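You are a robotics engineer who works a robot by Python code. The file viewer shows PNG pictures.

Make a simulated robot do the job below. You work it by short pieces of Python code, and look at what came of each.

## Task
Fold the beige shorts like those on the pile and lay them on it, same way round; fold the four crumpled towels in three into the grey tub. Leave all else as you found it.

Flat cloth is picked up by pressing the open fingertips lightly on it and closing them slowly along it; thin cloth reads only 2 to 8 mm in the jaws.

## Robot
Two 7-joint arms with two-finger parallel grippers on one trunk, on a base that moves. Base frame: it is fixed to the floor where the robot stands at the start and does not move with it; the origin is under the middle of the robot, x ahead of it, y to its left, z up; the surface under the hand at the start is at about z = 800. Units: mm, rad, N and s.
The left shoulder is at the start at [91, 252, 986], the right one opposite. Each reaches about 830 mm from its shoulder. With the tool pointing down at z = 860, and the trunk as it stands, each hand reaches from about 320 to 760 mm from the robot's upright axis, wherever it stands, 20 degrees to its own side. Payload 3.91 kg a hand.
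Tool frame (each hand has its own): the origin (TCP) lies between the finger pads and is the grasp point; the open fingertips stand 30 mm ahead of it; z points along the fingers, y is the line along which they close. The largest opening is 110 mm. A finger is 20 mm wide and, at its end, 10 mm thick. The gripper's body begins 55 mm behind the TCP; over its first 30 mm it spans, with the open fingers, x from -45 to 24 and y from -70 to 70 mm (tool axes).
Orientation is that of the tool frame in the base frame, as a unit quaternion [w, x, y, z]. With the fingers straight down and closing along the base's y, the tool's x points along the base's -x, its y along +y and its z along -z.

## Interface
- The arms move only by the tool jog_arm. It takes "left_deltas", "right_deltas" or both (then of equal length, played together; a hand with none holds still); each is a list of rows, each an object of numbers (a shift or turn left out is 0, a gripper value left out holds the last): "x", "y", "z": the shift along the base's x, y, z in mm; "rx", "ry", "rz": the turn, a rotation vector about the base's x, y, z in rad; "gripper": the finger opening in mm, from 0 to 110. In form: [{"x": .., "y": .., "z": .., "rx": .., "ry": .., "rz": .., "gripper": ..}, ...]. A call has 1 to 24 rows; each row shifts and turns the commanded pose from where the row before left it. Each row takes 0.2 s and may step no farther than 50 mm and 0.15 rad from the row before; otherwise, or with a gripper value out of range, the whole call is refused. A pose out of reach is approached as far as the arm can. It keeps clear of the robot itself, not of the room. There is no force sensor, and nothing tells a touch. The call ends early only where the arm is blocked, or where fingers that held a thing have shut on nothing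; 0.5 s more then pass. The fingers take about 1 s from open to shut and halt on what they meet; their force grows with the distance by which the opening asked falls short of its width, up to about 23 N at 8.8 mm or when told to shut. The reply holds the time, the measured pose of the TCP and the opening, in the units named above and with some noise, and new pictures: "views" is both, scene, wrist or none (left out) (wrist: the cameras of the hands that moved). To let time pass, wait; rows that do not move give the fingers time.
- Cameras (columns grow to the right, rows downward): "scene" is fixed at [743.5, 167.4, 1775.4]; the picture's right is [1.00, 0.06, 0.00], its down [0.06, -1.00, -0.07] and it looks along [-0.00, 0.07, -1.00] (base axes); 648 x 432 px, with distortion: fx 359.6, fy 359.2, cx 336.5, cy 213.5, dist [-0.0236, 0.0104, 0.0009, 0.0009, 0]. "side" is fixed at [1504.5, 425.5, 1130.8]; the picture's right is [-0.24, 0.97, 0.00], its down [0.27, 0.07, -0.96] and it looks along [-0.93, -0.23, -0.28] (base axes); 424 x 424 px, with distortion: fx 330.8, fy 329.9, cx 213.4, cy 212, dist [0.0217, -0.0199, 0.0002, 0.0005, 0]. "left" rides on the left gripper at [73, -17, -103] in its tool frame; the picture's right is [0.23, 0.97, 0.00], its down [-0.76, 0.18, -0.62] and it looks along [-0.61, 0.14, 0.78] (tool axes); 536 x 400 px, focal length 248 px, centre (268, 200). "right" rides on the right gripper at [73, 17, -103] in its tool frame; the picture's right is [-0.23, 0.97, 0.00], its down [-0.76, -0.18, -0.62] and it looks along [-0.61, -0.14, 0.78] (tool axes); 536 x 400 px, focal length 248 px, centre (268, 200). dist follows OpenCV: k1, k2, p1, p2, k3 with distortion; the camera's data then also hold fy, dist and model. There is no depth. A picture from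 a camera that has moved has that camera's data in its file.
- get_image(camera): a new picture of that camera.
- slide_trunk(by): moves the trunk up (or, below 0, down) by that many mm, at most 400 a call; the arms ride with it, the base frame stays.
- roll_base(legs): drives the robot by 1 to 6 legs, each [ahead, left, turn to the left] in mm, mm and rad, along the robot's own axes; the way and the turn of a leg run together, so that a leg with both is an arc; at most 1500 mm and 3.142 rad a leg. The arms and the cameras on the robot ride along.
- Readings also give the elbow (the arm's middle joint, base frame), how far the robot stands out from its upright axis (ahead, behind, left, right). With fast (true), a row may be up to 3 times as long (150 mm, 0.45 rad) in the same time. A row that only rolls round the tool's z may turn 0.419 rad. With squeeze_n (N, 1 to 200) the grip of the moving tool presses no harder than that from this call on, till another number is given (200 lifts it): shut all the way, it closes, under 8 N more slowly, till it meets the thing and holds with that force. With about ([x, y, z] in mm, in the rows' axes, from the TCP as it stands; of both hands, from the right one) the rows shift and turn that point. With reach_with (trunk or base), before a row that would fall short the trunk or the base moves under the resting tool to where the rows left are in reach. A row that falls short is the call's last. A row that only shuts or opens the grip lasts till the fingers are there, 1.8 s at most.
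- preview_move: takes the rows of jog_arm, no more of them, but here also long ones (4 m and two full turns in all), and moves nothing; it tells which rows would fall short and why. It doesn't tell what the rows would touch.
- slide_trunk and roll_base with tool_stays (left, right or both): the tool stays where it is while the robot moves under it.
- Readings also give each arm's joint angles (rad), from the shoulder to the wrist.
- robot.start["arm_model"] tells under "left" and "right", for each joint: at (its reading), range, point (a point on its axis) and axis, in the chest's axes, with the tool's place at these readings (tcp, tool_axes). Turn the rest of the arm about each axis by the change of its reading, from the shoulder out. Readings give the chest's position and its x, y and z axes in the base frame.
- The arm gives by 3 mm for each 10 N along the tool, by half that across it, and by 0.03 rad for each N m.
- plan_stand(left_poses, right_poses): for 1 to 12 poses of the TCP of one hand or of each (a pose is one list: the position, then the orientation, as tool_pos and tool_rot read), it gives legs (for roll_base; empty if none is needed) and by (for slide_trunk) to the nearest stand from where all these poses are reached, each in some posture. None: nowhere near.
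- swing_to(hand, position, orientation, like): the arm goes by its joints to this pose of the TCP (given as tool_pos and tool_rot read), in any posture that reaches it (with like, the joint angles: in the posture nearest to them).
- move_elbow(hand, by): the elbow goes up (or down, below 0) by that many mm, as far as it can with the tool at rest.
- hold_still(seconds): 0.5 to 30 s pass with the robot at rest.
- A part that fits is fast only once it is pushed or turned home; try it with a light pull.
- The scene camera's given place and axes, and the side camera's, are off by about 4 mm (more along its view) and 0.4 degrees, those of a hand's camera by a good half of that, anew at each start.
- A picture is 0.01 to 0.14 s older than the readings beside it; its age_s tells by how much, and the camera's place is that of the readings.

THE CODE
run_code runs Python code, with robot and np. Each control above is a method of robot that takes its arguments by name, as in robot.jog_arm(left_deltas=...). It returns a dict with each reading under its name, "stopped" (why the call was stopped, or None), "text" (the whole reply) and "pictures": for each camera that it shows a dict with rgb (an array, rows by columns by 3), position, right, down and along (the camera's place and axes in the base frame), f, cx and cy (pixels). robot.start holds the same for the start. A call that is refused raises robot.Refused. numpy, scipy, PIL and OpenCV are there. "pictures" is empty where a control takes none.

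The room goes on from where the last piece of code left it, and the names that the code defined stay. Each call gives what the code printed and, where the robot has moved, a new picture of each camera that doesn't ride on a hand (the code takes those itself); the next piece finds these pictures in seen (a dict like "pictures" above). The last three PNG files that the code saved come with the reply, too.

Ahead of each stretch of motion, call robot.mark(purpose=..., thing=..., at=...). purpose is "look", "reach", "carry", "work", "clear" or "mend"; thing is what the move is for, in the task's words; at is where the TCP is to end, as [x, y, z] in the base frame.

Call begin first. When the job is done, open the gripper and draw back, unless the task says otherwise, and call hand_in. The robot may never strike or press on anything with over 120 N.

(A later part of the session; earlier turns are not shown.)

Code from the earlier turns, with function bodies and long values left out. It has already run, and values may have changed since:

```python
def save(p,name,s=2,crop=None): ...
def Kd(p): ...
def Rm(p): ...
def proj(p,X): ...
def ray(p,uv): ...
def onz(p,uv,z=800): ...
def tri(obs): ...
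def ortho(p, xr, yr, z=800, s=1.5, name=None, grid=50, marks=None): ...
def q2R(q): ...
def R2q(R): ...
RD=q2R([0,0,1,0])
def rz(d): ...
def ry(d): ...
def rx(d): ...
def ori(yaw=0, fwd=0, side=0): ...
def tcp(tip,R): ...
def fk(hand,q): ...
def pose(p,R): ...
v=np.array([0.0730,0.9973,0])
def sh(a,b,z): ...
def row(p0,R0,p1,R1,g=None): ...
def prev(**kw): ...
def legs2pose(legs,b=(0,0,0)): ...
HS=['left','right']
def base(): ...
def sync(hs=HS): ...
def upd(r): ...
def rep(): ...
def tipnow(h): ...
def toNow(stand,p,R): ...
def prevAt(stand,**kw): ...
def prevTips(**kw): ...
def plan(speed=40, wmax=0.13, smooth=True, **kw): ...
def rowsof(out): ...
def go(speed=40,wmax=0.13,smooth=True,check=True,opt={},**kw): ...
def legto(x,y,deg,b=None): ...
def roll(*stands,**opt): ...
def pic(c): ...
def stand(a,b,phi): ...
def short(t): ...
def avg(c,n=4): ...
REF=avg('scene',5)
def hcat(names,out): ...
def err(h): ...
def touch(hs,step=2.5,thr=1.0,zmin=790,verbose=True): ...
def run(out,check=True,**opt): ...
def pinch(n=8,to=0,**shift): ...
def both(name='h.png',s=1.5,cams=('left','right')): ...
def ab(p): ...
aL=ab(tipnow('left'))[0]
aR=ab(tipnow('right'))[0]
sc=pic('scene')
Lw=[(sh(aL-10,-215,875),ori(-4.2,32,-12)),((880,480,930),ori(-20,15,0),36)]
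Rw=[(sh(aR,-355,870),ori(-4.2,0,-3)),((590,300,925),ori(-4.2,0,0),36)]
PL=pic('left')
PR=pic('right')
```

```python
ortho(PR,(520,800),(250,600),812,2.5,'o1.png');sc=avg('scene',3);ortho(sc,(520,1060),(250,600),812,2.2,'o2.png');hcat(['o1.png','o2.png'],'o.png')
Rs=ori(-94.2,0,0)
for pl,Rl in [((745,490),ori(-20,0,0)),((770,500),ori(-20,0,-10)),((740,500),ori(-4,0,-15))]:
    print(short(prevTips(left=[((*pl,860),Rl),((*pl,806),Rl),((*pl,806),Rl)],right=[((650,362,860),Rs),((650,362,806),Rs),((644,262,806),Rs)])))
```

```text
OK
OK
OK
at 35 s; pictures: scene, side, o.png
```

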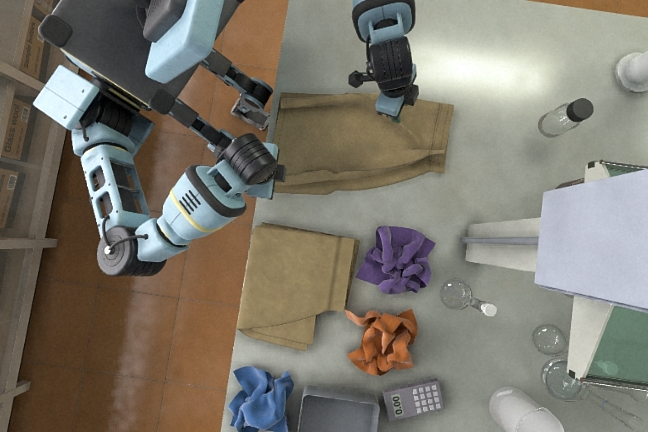

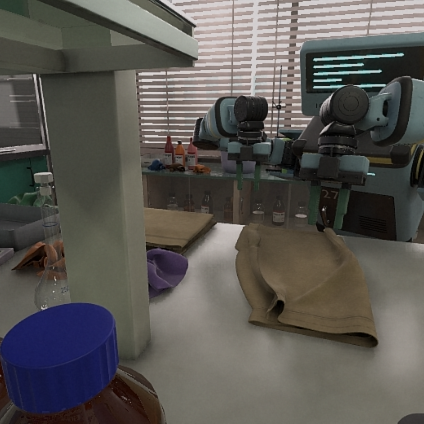

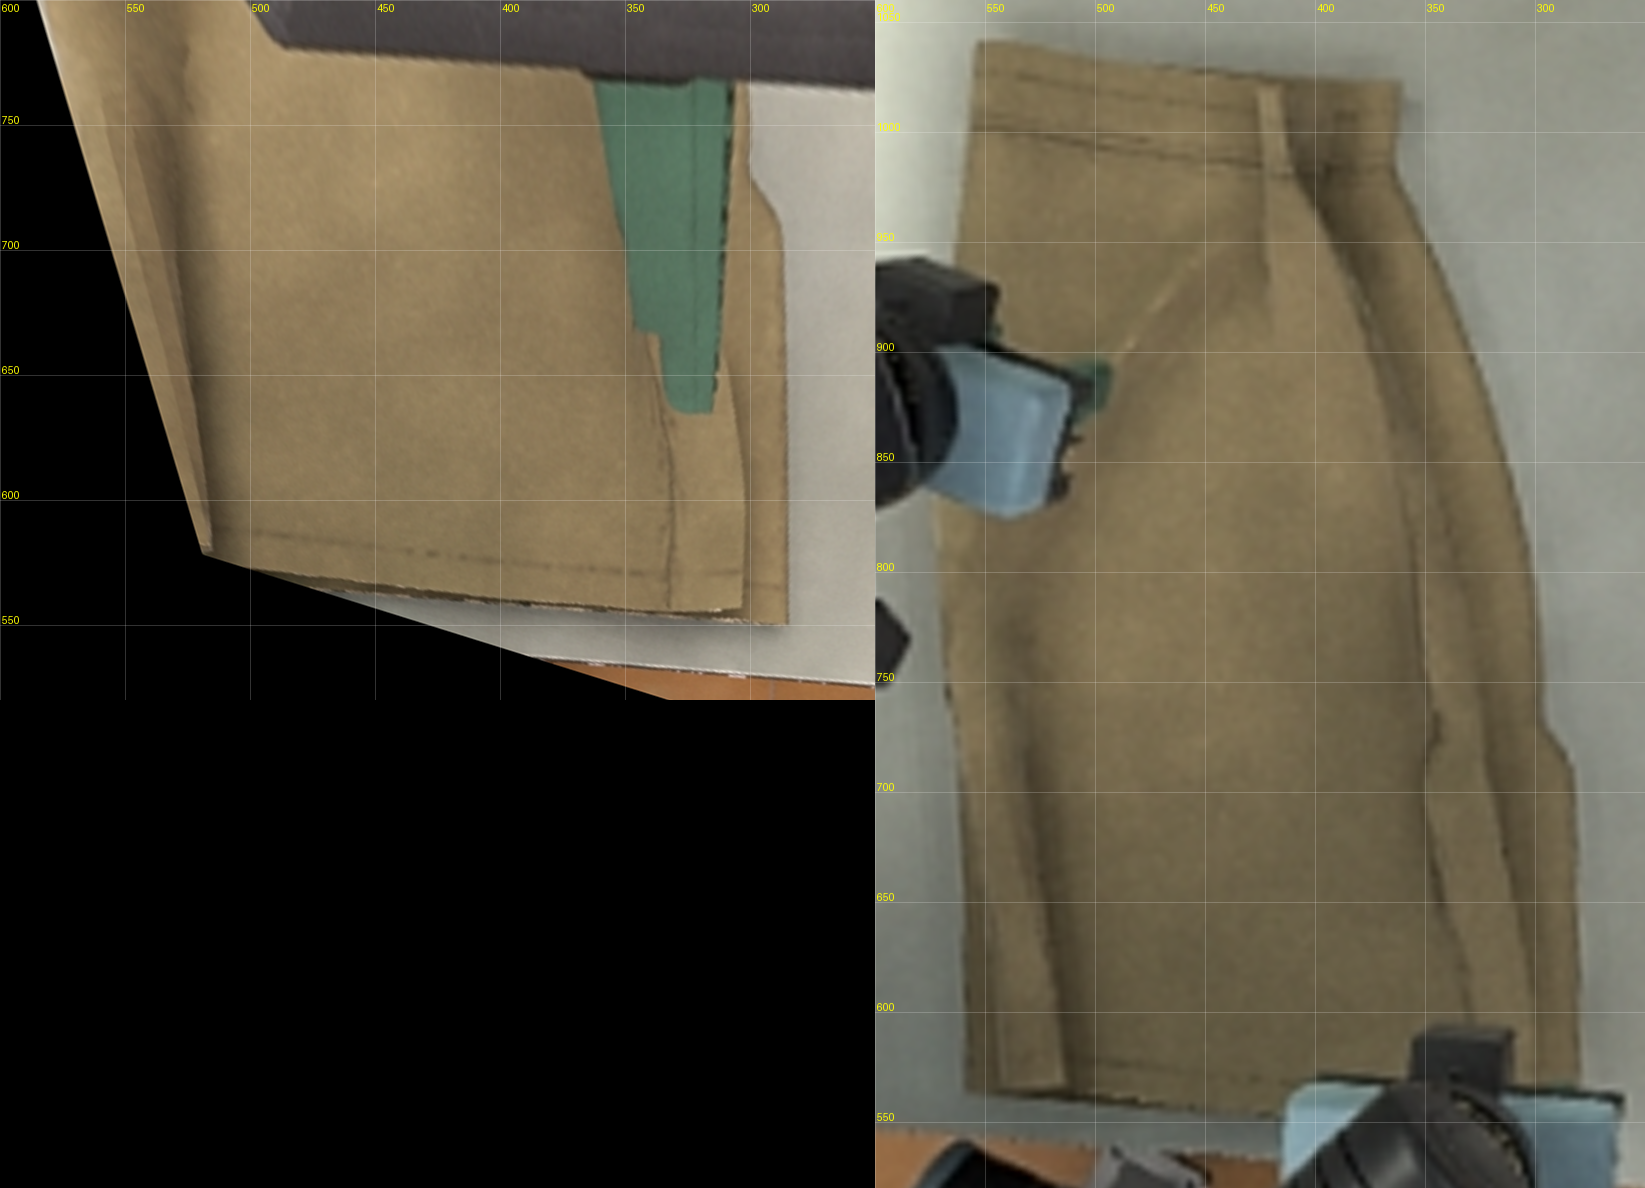

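```python
Rl=ori(-4,0,-15);Rs=ori(-94.2,0,0)
Lw=[((715,478,860),Rl,8),((715,478,814),Rl)];Rw=[((645,370,860),Rs,90),((645,370,811),Rs)]
print(prevTips(left=Lw,right=Rw))
robot.mark(purpose='reach',thing='beige shorts: turned-back seam',at=[645,370,837])
go(speed=[40,18],wmax=0.145,left=Lw,right=Rw);rep()
touch(HS,step=2.5,thr=0.7,zmin=800);rep()
ps=both('h1.png')
```

```text
every row is in reach
left tip [714.  476.9 813.9] err [-1.1 -1.  -0.1] [-0.003 -0.003  0.002] gap 7.2 q [ 2.43  0.54 -1.71  1.88 -1.45  1.23 -1.39] elb [761.9, 838.9, 1046.9]
right tip [644.7 369.9 811.3] err [-0.3 -0.1  0.3] [0.    0.    0.001] gap 88.8 q [ 2.4   0.43 -1.68  1.78 -1.4   1.51 -0.65] elb [419.0, 160.1, 1044.0]
base [238.3, 670.0, -0.486] chest [301.4, 633.9, 997.5] t 38.8 stopped None
left 811.5 [-0.1 -0.9  0.1]
right 808.5 [ 0.  -0.2  0. ]
left 809.0 [-0.2 -0.7  1.2]
right 806.0 [-0.1  0.   0. ]
right 803.5 [ 0.  -0.2  0.9]
right 801.0 [-0.2 -0.1  2.1]
left tip [714.8 477.3 810.2] err [-0.3 -0.6  1.2] [-0.003 -0.003  0.002] gap 6.8 q [ 2.42  0.54 -1.72  1.88 -1.46  1.22 -1.39] elb [762.8, 838.9, 1045.0]
right tip [644.8 369.9 803.1] err [-0.2 -0.1  2.1] [-0.001 -0.001  0.001] gap 88.8 q [ 2.39  0.43 -1.68  1.78 -1.42  1.5  -0.65] elb [420.0, 160.0, 1039.1]
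base [238.3, 670.0, -0.486] chest [301.2, 634.0, 997.6] t 40.7 stopped None
at 41 s; pictures: scene, side, h1.png
```

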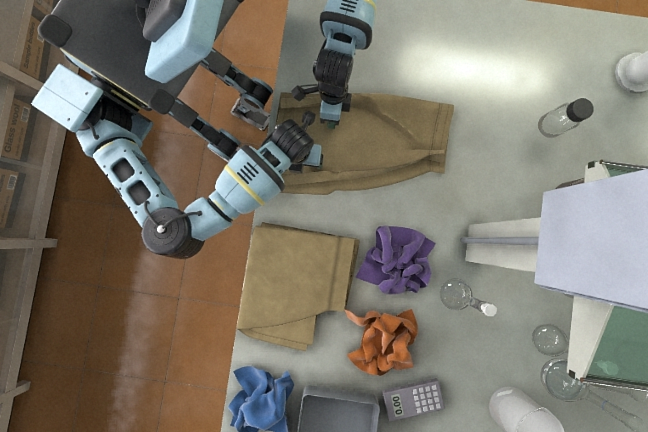

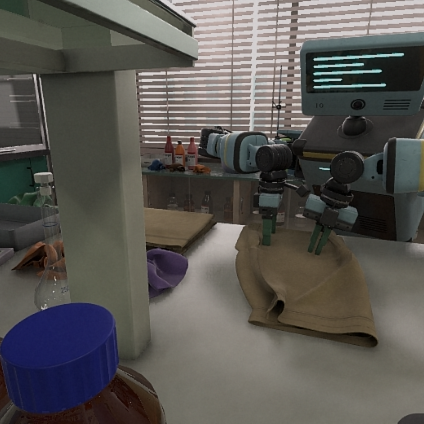

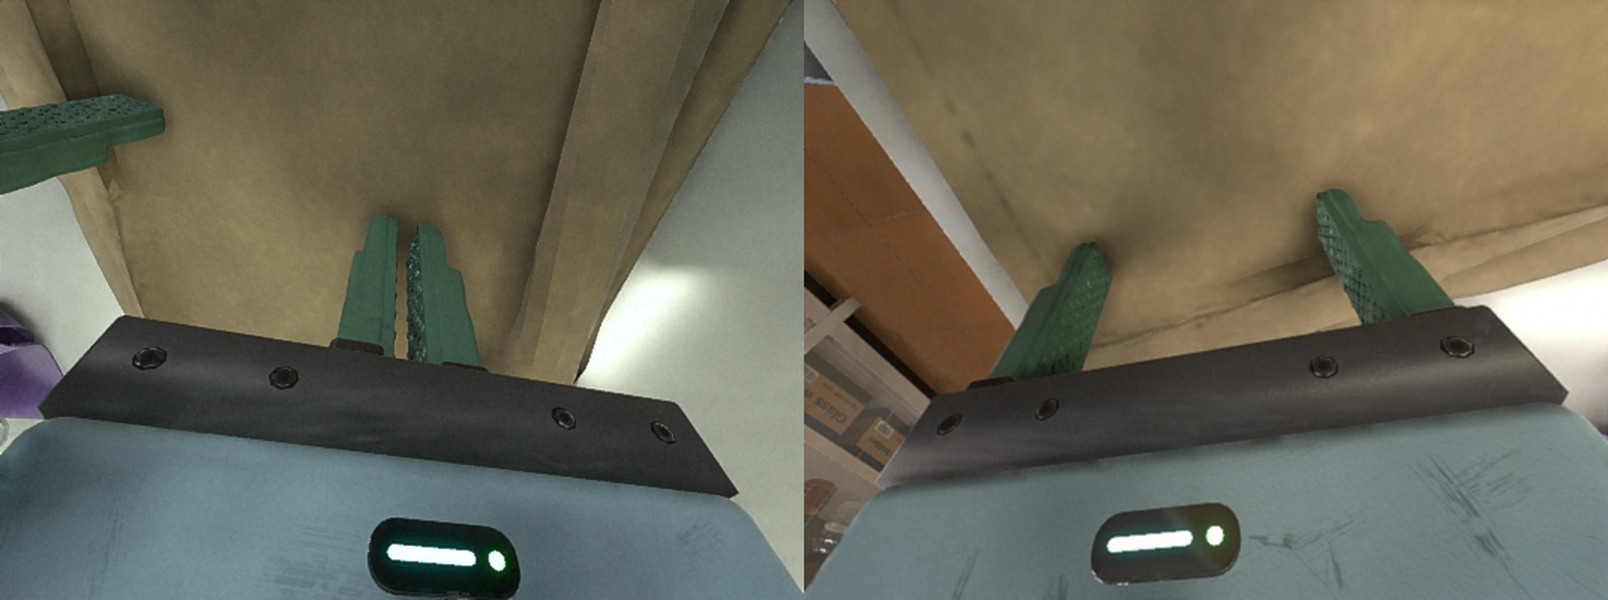

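```python
robot.mark(purpose='work',thing='beige shorts: smooth the seam outward',at=[638,255,836])
go(speed=[4,12],smooth=False,left=[((715,478,808),),(None,)],right=[((645,368,805.8),),((638,256,805.8),)]);rep()
ps=both('h1.png')
save(pic('side'),'side.png',4,(200,180,424,380))
```

```text
left tip [714.8 477.4 809.8] err [-0.3 -0.5  1.8] [-0.003 -0.003  0.002] gap 6.8 q [ 2.42  0.54 -1.71  1.88 -1.46  1.23 -1.39] elb [763.0, 839.3, 1043.9]
right tip [637.5 255.5 806.1] err [-0.5 -0.5  0.3] [0.    0.    0.001] gap 88.8 q [ 2.4   0.65 -1.7   1.71 -1.43  1.54 -0.94] elb [362.0, 116.9, 1033.0]
base [238.3, 670.0, -0.486] chest [301.5, 633.5, 996.2] t 43.3 stopped None
at 43 s; pictures: scene, side, h1.png, side.png
```

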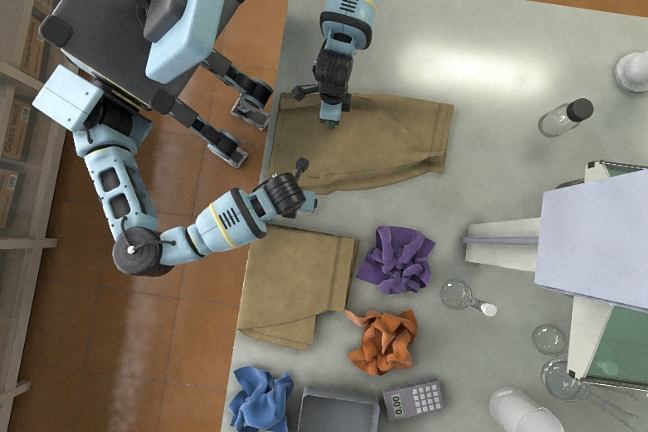

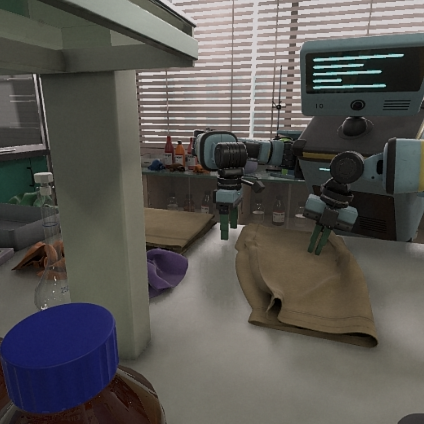

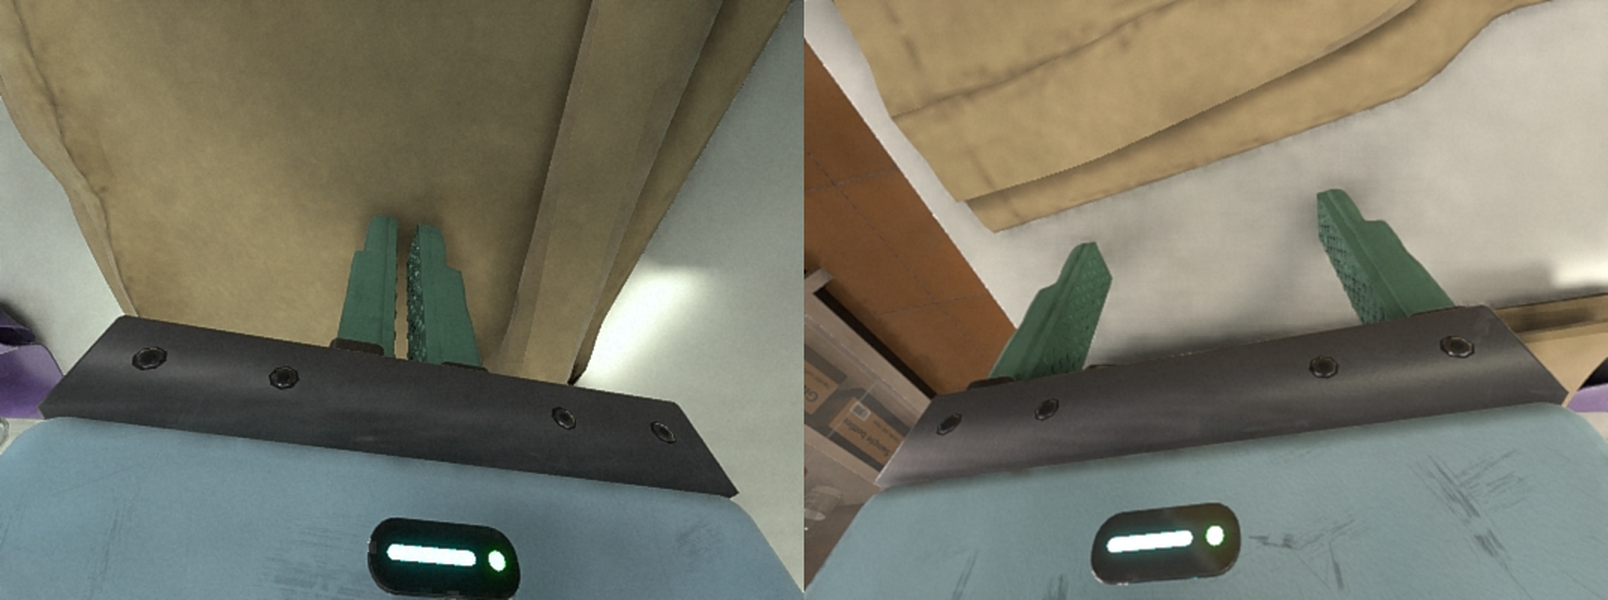

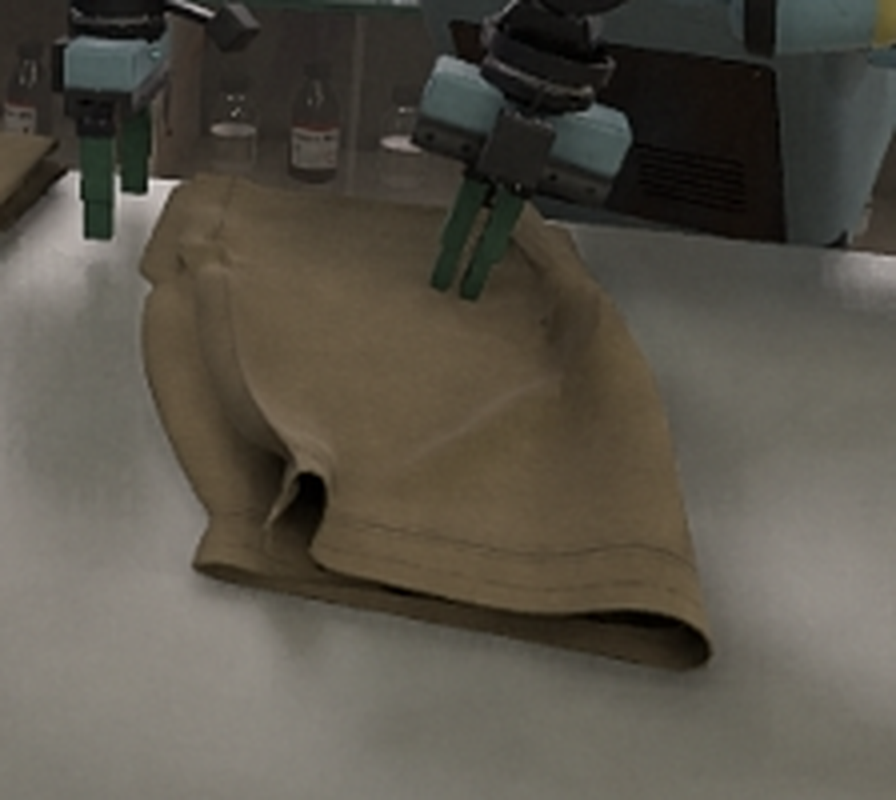

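```python
save(PR,'a.png',6,(225,20,375,140))
pr=avg('right',4);pl=avg('left',4)
save(pr,'b.png',3.2,(0,0,536,220))
save(pl,'c.png',3.2,(0,0,536,270))
```

```text
at 43 s; pictures: a.png, b.png, c.png
```

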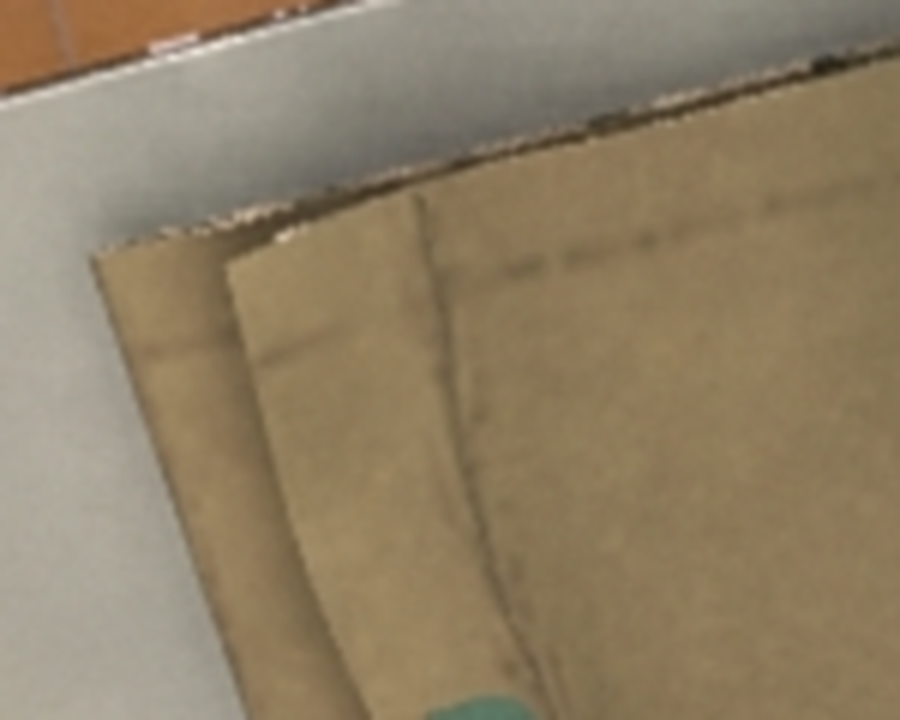

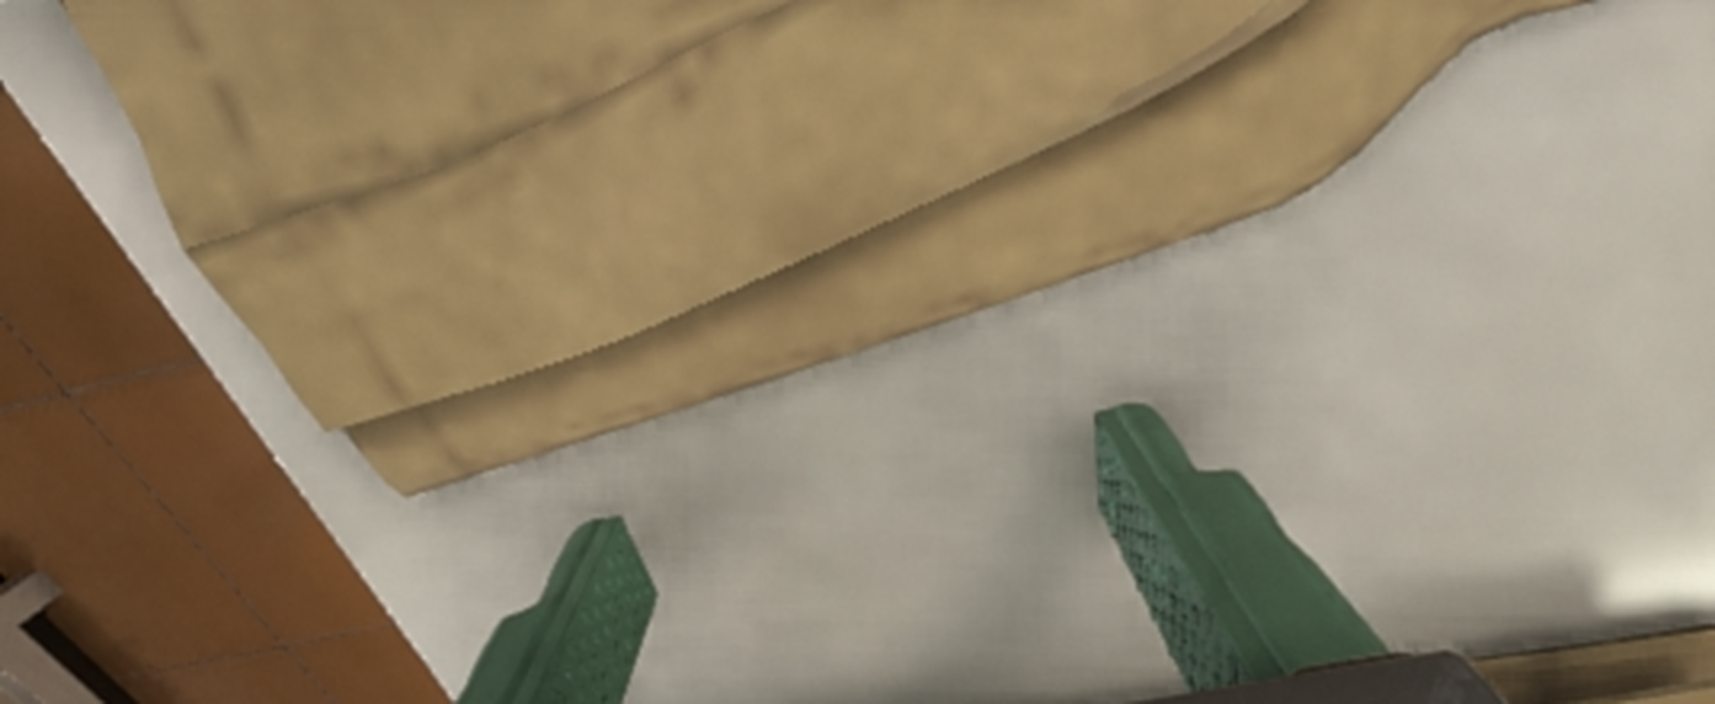

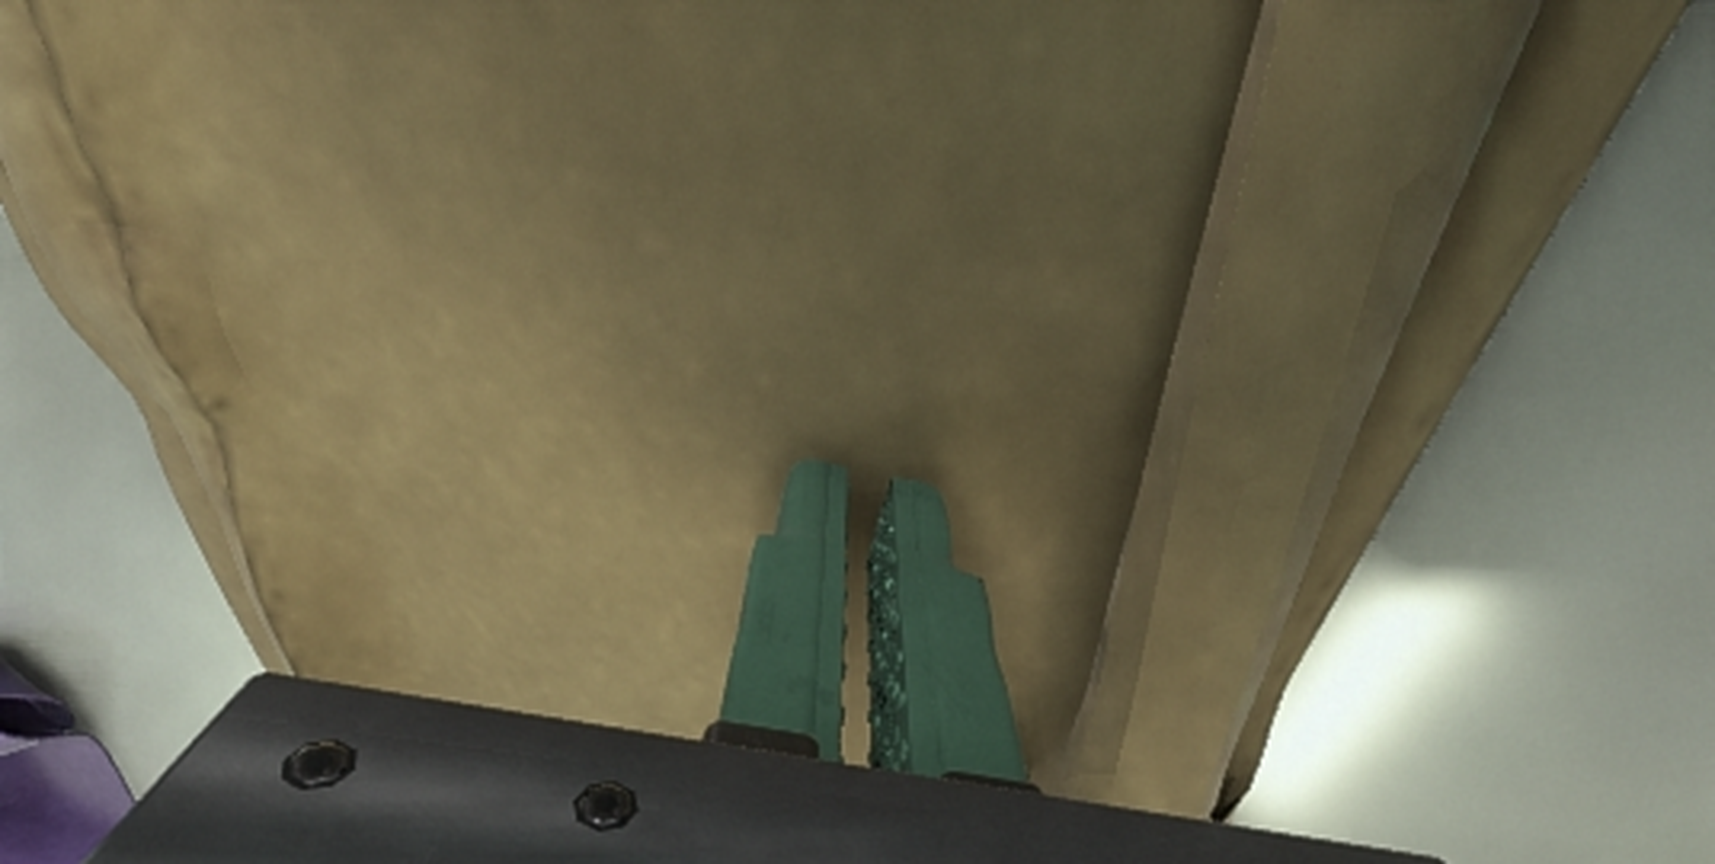

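```python
robot.mark(purpose='mend',thing='beige shorts: rolled side seam',at=[645,342,833])
Lw=[((725,484,838),),((795,532,838),),((800,535,812),)];Rw=[((638,270,838),),((645,338,835),),((645,342,807),)]
go(speed=[25,30,15],left=Lw,right=Rw)
go(left=[((800,535,808),)],right=[((645,342,803.3),)]);rep()
go(speed=10,smooth=False,right=[((643,308,803.3),)]);rep()
ps=both('h1.png')
```

```text
left tip [799.3 534.1 809.8] err [-0.8 -0.8  1.8] [-0.003 -0.005  0.002] gap 6.8 q [ 2.42  0.71 -1.74  1.78 -1.4   1.24 -1.68] elb [760.9, 897.0, 1036.9]
right tip [644.8 341.8 804.1] err [-0.2 -0.2  0.8] [-0.001 -0.001  0.001] gap 88.8 q [ 2.4   0.48 -1.7   1.77 -1.41  1.5  -0.72] elb [405.1, 148.1, 1040.1]
base [238.3, 670.0, -0.486] chest [301.2, 633.7, 997.3] t 45.9 stopped None
left tip [799.1 533.8 809.7] err [-1.  -1.1  1.7] [-0.003 -0.005  0.002] gap 6.8 q [ 2.42  0.71 -1.74  1.78 -1.4   1.24 -1.68] elb [760.9, 897.0, 1036.9]
right tip [643.1 308.3 804.5] err [0.  0.3 1.2] [-0.    -0.003  0.004] gap 88.4 q [ 2.4   0.55 -1.7   1.75 -1.42  1.51 -0.8 ] elb [387.9, 134.0, 1037.0]
base [238.3, 670.0, -0.486] chest [301.2, 633.6, 997.3] t 47.1 stopped None
at 47 s; pictures: scene, side, h1.png
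```

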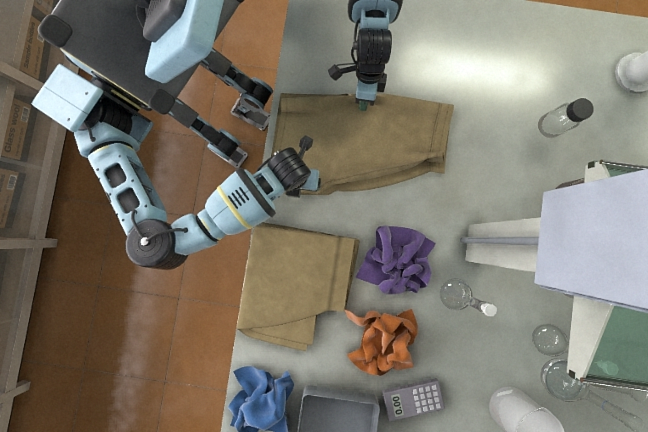

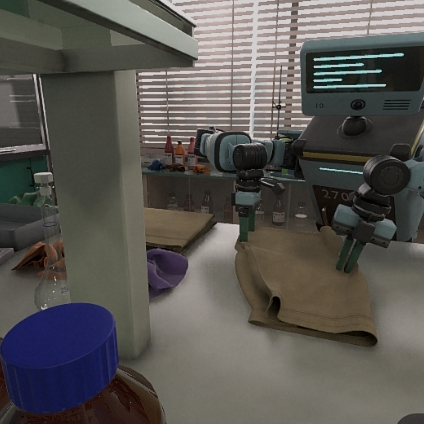

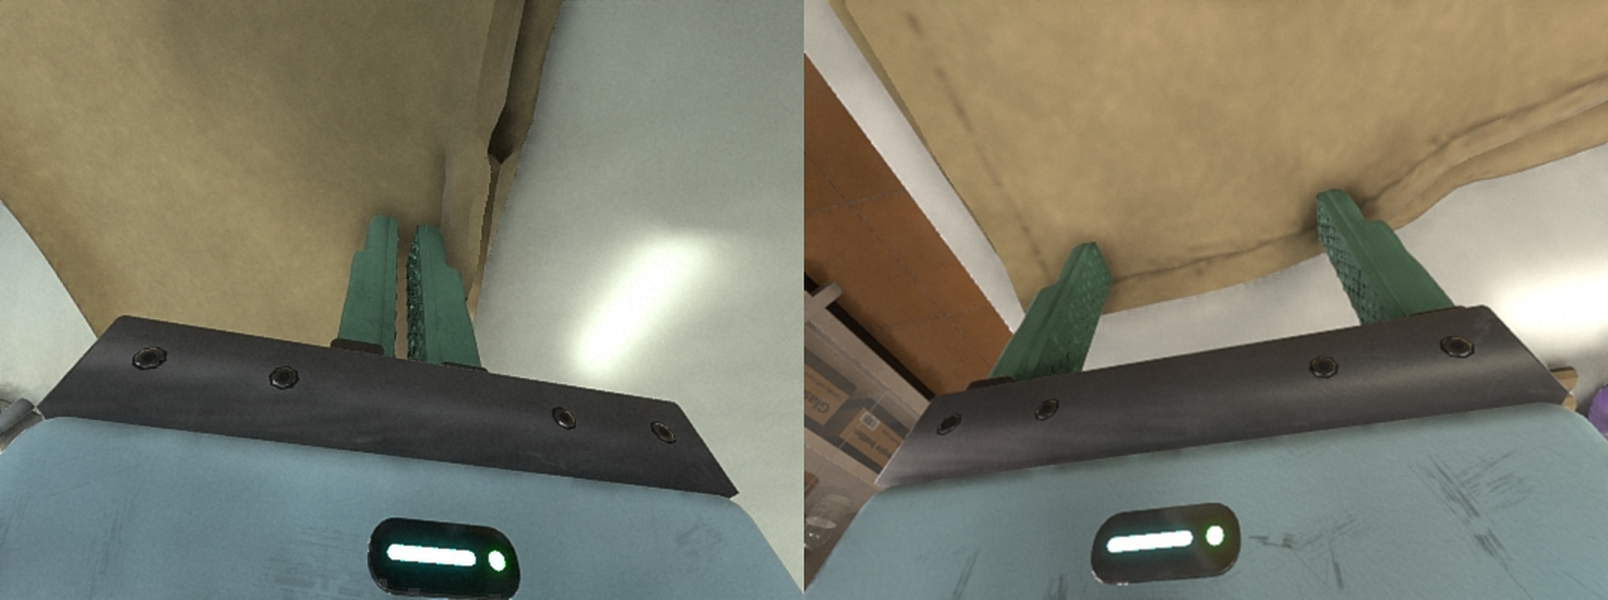

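```python
ortho(ps['right'],(520,800),(220,420),806,2.5,'o1.png');sc=avg('scene',3);ortho(sc,(520,1060),(220,600),810,2.2,'o2.png');hcat(['o1.png','o2.png'],'o.png')
```

```text
at 47 s; pictures: o.png
```

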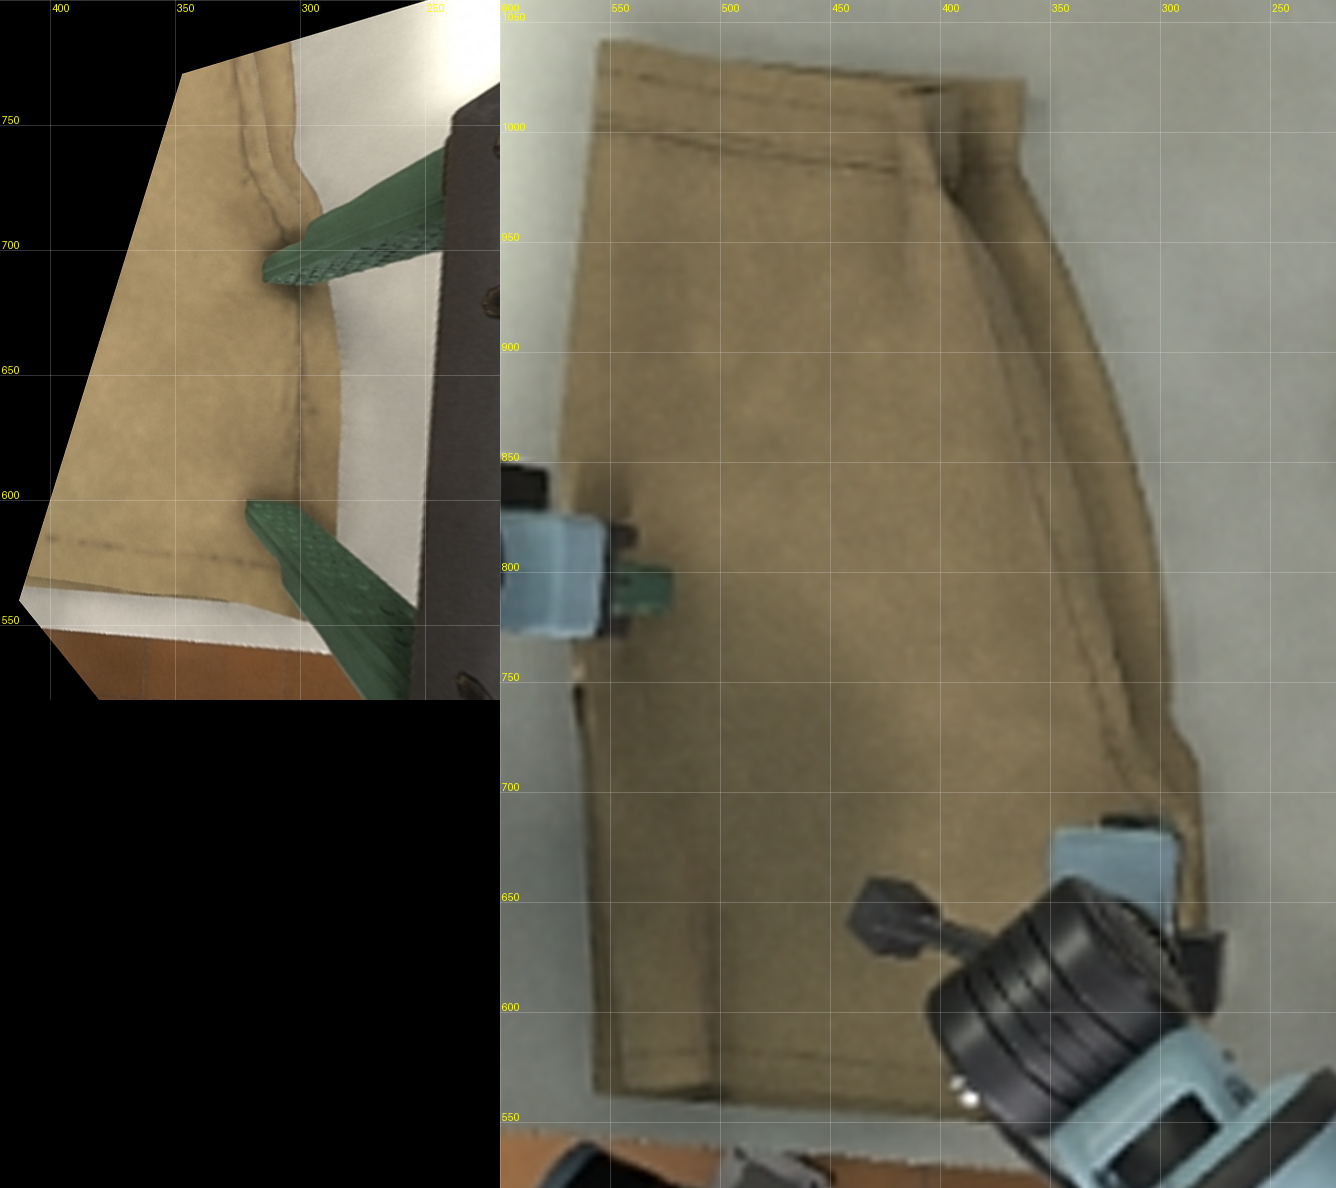

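```python
go(speed=9,smooth=False,right=[((642,290,803.3),)])
robot.mark(purpose='clear',thing='beige shorts',at=[700,290,930])
go(speed=[20,40],left=[((800,537,835),),((785,560,905),ori(10,0,0),50)],right=[((642,290,830),),((690,285,905),None,80)]);rep()
ps=both('h1.png')
sc=avg('scene',3);ortho(sc,(520,1060),(220,620),808,2.0,'o1.png');ortho(REF,(470,850),(-160,230),831,2.4,'o2.png');hcat(['o1.png','o2.png'],'o.png')
```

```text
left tip [784.3 559.7 905.5] err [-0.7 -0.3  0.5] [-0.    -0.    -0.004] gap 50.0 q [ 2.62  0.59 -1.72  1.66 -1.22  1.62 -1.43] elb [747.8, 864.9, 1099.0]
right tip [689.6 284.8 905.7] err [-0.4 -0.3  0.7] [0.004 0.001 0.001] gap 79.6 q [ 2.52  0.43 -1.63  1.41 -1.3   1.69 -1.  ] elb [408.9, 163.9, 1082.0]
base [238.3, 670.0, -0.486] chest [301.2, 633.7, 997.9] t 49.4 stopped None
at 49 s; pictures: scene, side, h1.png, o.png
```

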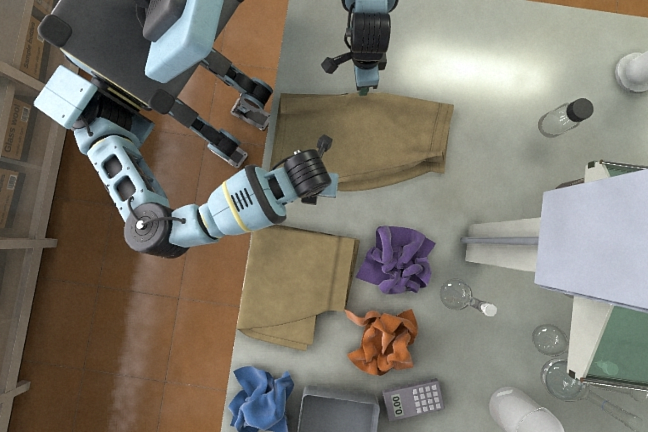

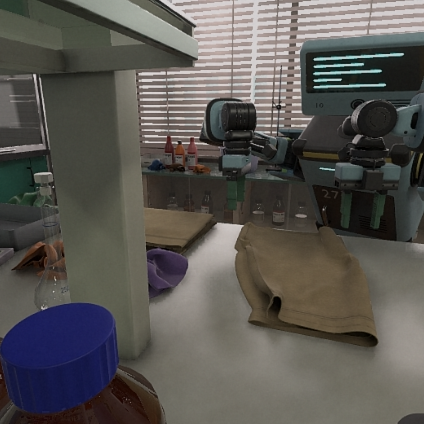

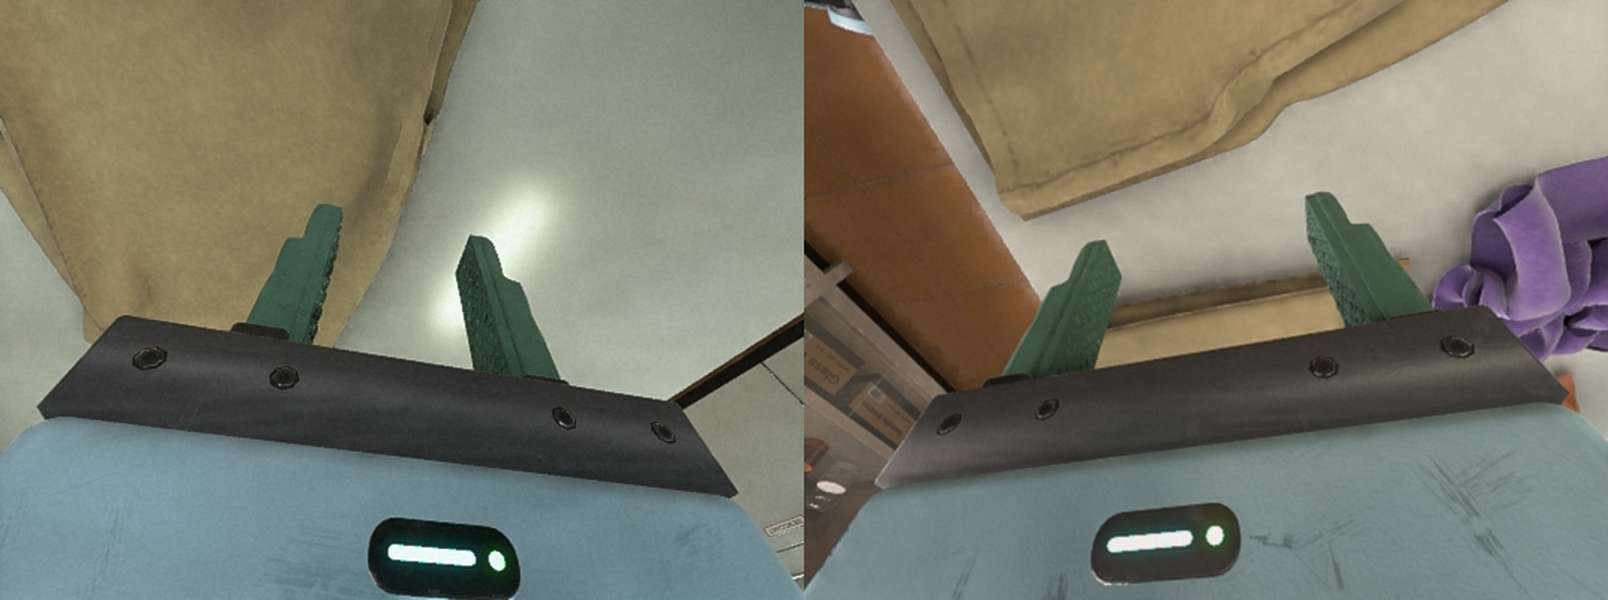

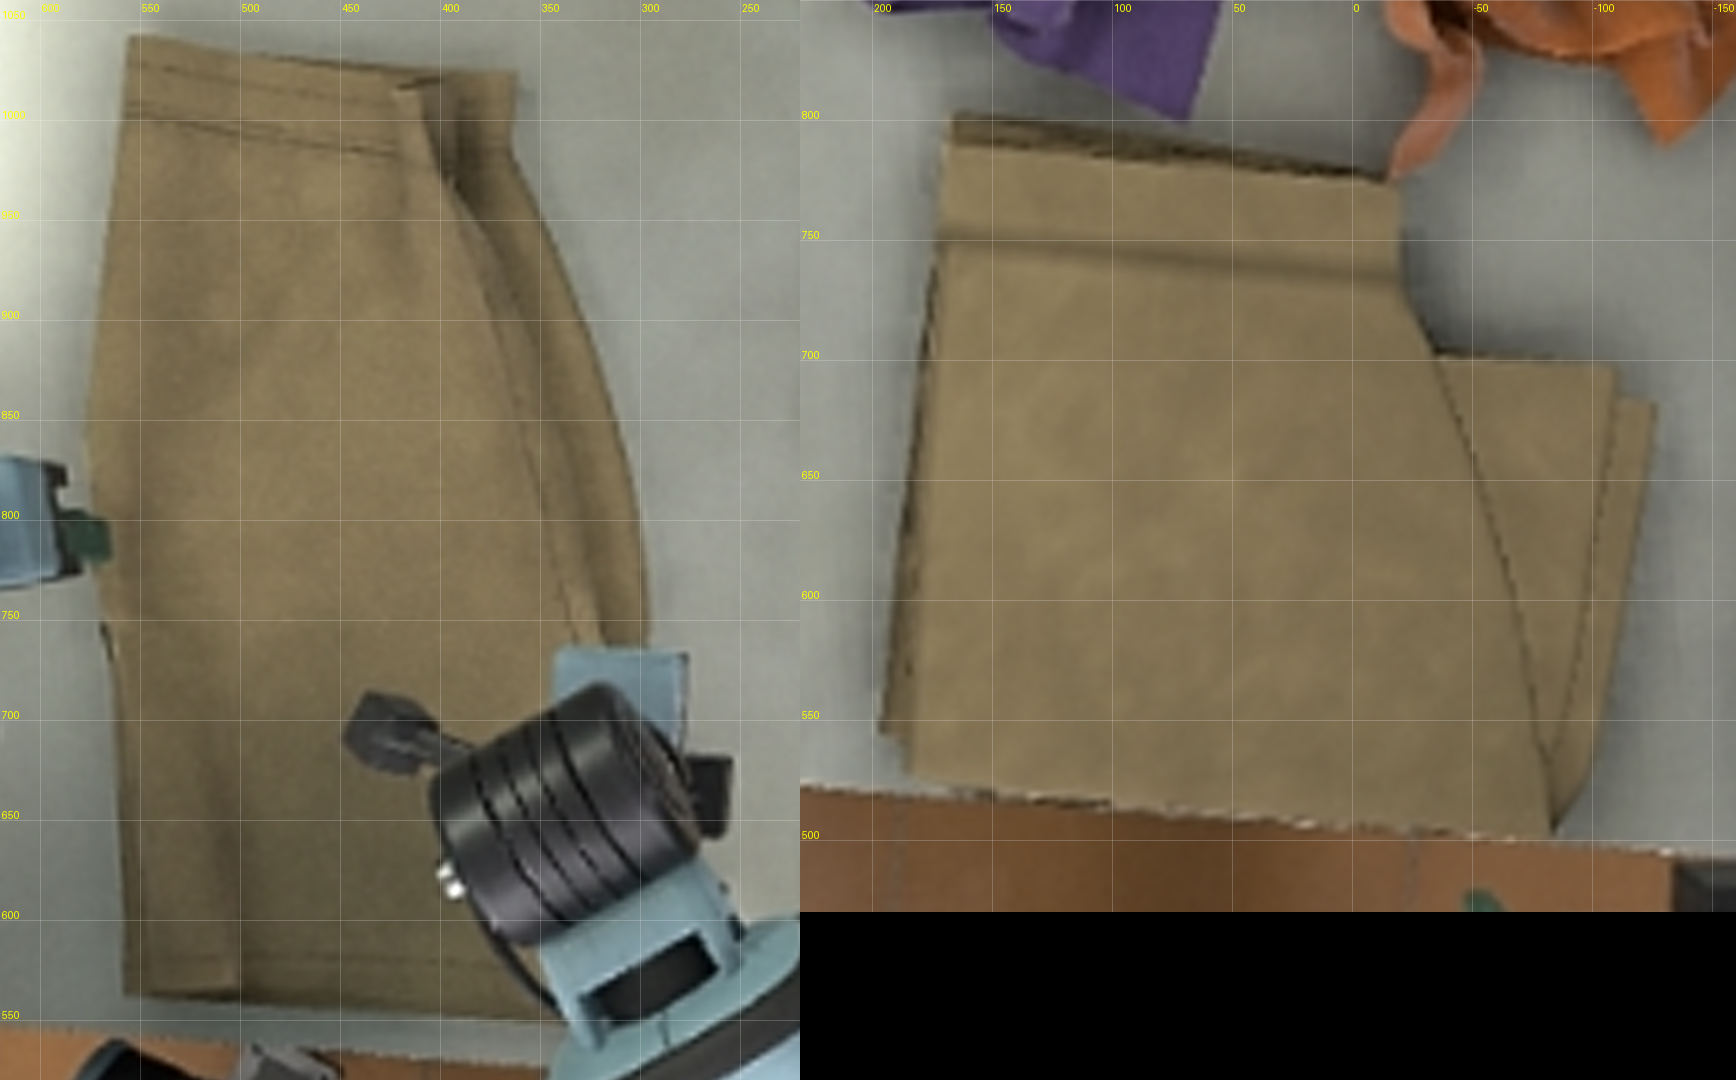

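```python
def oL(t=0,out=0,yaw=-4.2): return rz(yaw)*ry(-t)*rx(-out)*rz(90)*RD   # left, closing along x, camera inside
def oR(t=0,out=0,yaw=-4.2): return rz(yaw)*ry(-t)*rx(out)*rz(-90)*RD
print(oL().apply([1,0,0]),oR().apply([1,0,0]),oL(30,10).apply([0,0,1]),oR(30,10).apply([0,0,1]))
G=(140,480,-4.2)
print(short(prevAt(G,left=[((781,566,860),oL(0,5)),((781,566,803),oL(0,5)),((740,566,1120),oL(15,10))],right=[((760,308,860),oR()),((760,308,801),oR()),((720,308,1120),oR(15,10))])))
for rx_ in [70,100,130]:
  for t0,t1 in [(30,25),(40,35),(40,45)]:
    Q=(rx_,80,-4.2)
    print(rx_,t0,t1,short(prevAt(Q,left=[((700,160,1130),oL(t0,10)),((812,155,1110),oL(t0,10)),((720,160,1030),oL(t0,10)),((535,175,850),oL(t1,10))],right=[((680,-98,1130),oR(t0,10)),((792,-103,1110),oR(t0,10)),((700,-98,1030),oR(t0,10)),((515,-83,850),oR(t1,10))])))
```

```text
[-0.0732382  -0.99731448  0.        ] [0.0732382  0.99731448 0.        ] [ 0.47836384 -0.20924461 -0.85286853] [ 0.50379919  0.13711907 -0.85286853]
OK
70 30 25 OK
70 40 35 OK
70 40 45 left hand would fall short: row 4 (row 4: joint 4 at its end (1 is at the shoulder); short by 32.0 mm and 0.01 | right hand would fall short: row 4 (row 4: joint 4 at its end (1 is at the shoulder); short by 31.0 mm and 0.0
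100 30 25 OK
100 40 35 left hand would fall short: row 4 (row 4: joint 4 at its end (1 is at the shoulder); short by 30.0 mm and 0.0  | right hand would fall short: row 4 (row 4: joint 4 at its end (1 is at the shoulder); short by 31.0 mm and 0.0
100 40 45 left hand would fall short: row 4 (row 4: joint 4 at its end (1 is at the shoulder); short by 63.0 mm and 0.01 | right hand would fall short: row 4 (row 4: joint 4 at its end (1 is at the shoulder); short by 65.0 mm and 0.0
130 30 25 left hand would fall short: row 4 (row 4: joint 4 at its end (1 is at the shoulder); short by 20.0 mm and 0.0  | right hand would fall short: row 4 (row 4: joint 4 at its end (1 is at the shoulder); short by 22.0 mm and 0.0
130 40 35 left hand would fall short: row 4 (row 4: joint 4 at its end (1 is at the shoulder); short by 63.0 mm and 0.01 | right hand would fall short: row 4 (row 4: joint 4 at its end (1 is at the shoulder); short by 66.0 mm and 0.0
130 40 45 left hand would fall short: row 4 (row 4: joint 4 at its end (1 is at the shoulder); short by 92.0 mm and 0.03 | right hand would fall short: row 4 (row 4: joint 4 at its end (1 is at the shoulder); short by 95.0 mm and 0.0
at 49 s; pictures: scene, side
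```

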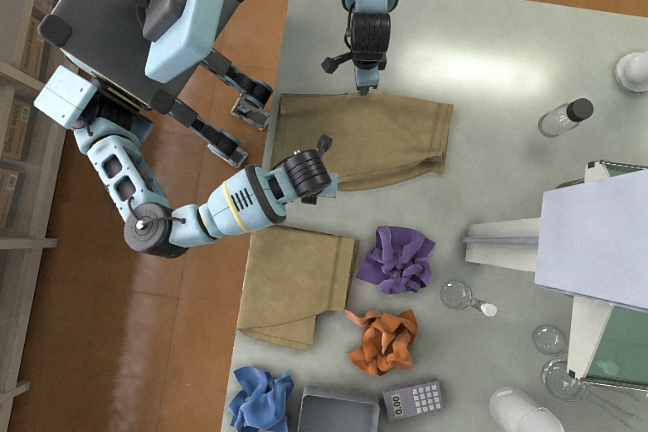

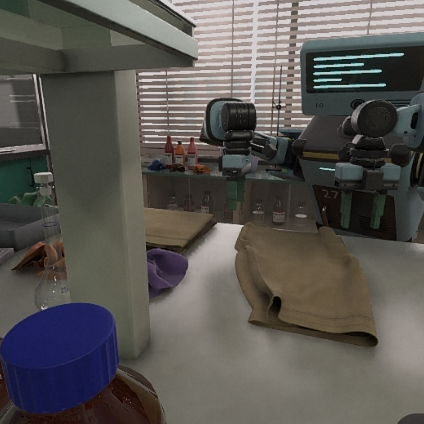

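```python
robot.mark(purpose='reach',thing='beige shorts: both edges at the crotch line',at=[781,566,833])
roll(G)
go(speed=40,wmax=0.145,left=[((781,566,850),oL(0,4),58)],right=[((761,308,845),oR(0,0,2),58)]);rep()
ps=both('h1.png')
ortho(ps['right'],(680,850),(260,390),803,4,'o1.png',grid=10);ortho(ps['left'],(690,860),(500,620),812,4,'o2.png',grid=10);hcat(['o2.png','o1.png'],'o.png')
```

```text
left tip [780.3 565.  850.4] err [-0.7 -1.   0.4] [-0.001  0.    -0.002] gap 58.0 q [ 2.49  0.36 -1.82  1.21 -1.22  1.49 -0.78] elb [561.2, 797.1, 1070.1]
right tip [760.4 306.9 845.1] err [-0.6 -1.1  0.1] [ 0.001  0.001 -0.001] gap 57.6 q [ 2.42  0.36 -1.69  1.22 -1.37  1.6  -0.83] elb [522.0, 112.1, 1051.0]
base [142.7, 478.4, -0.068] chest [213.1, 475.1, 998.1] t 53.8 stopped None
at 54 s; pictures: scene, side, h1.png, o.png
```

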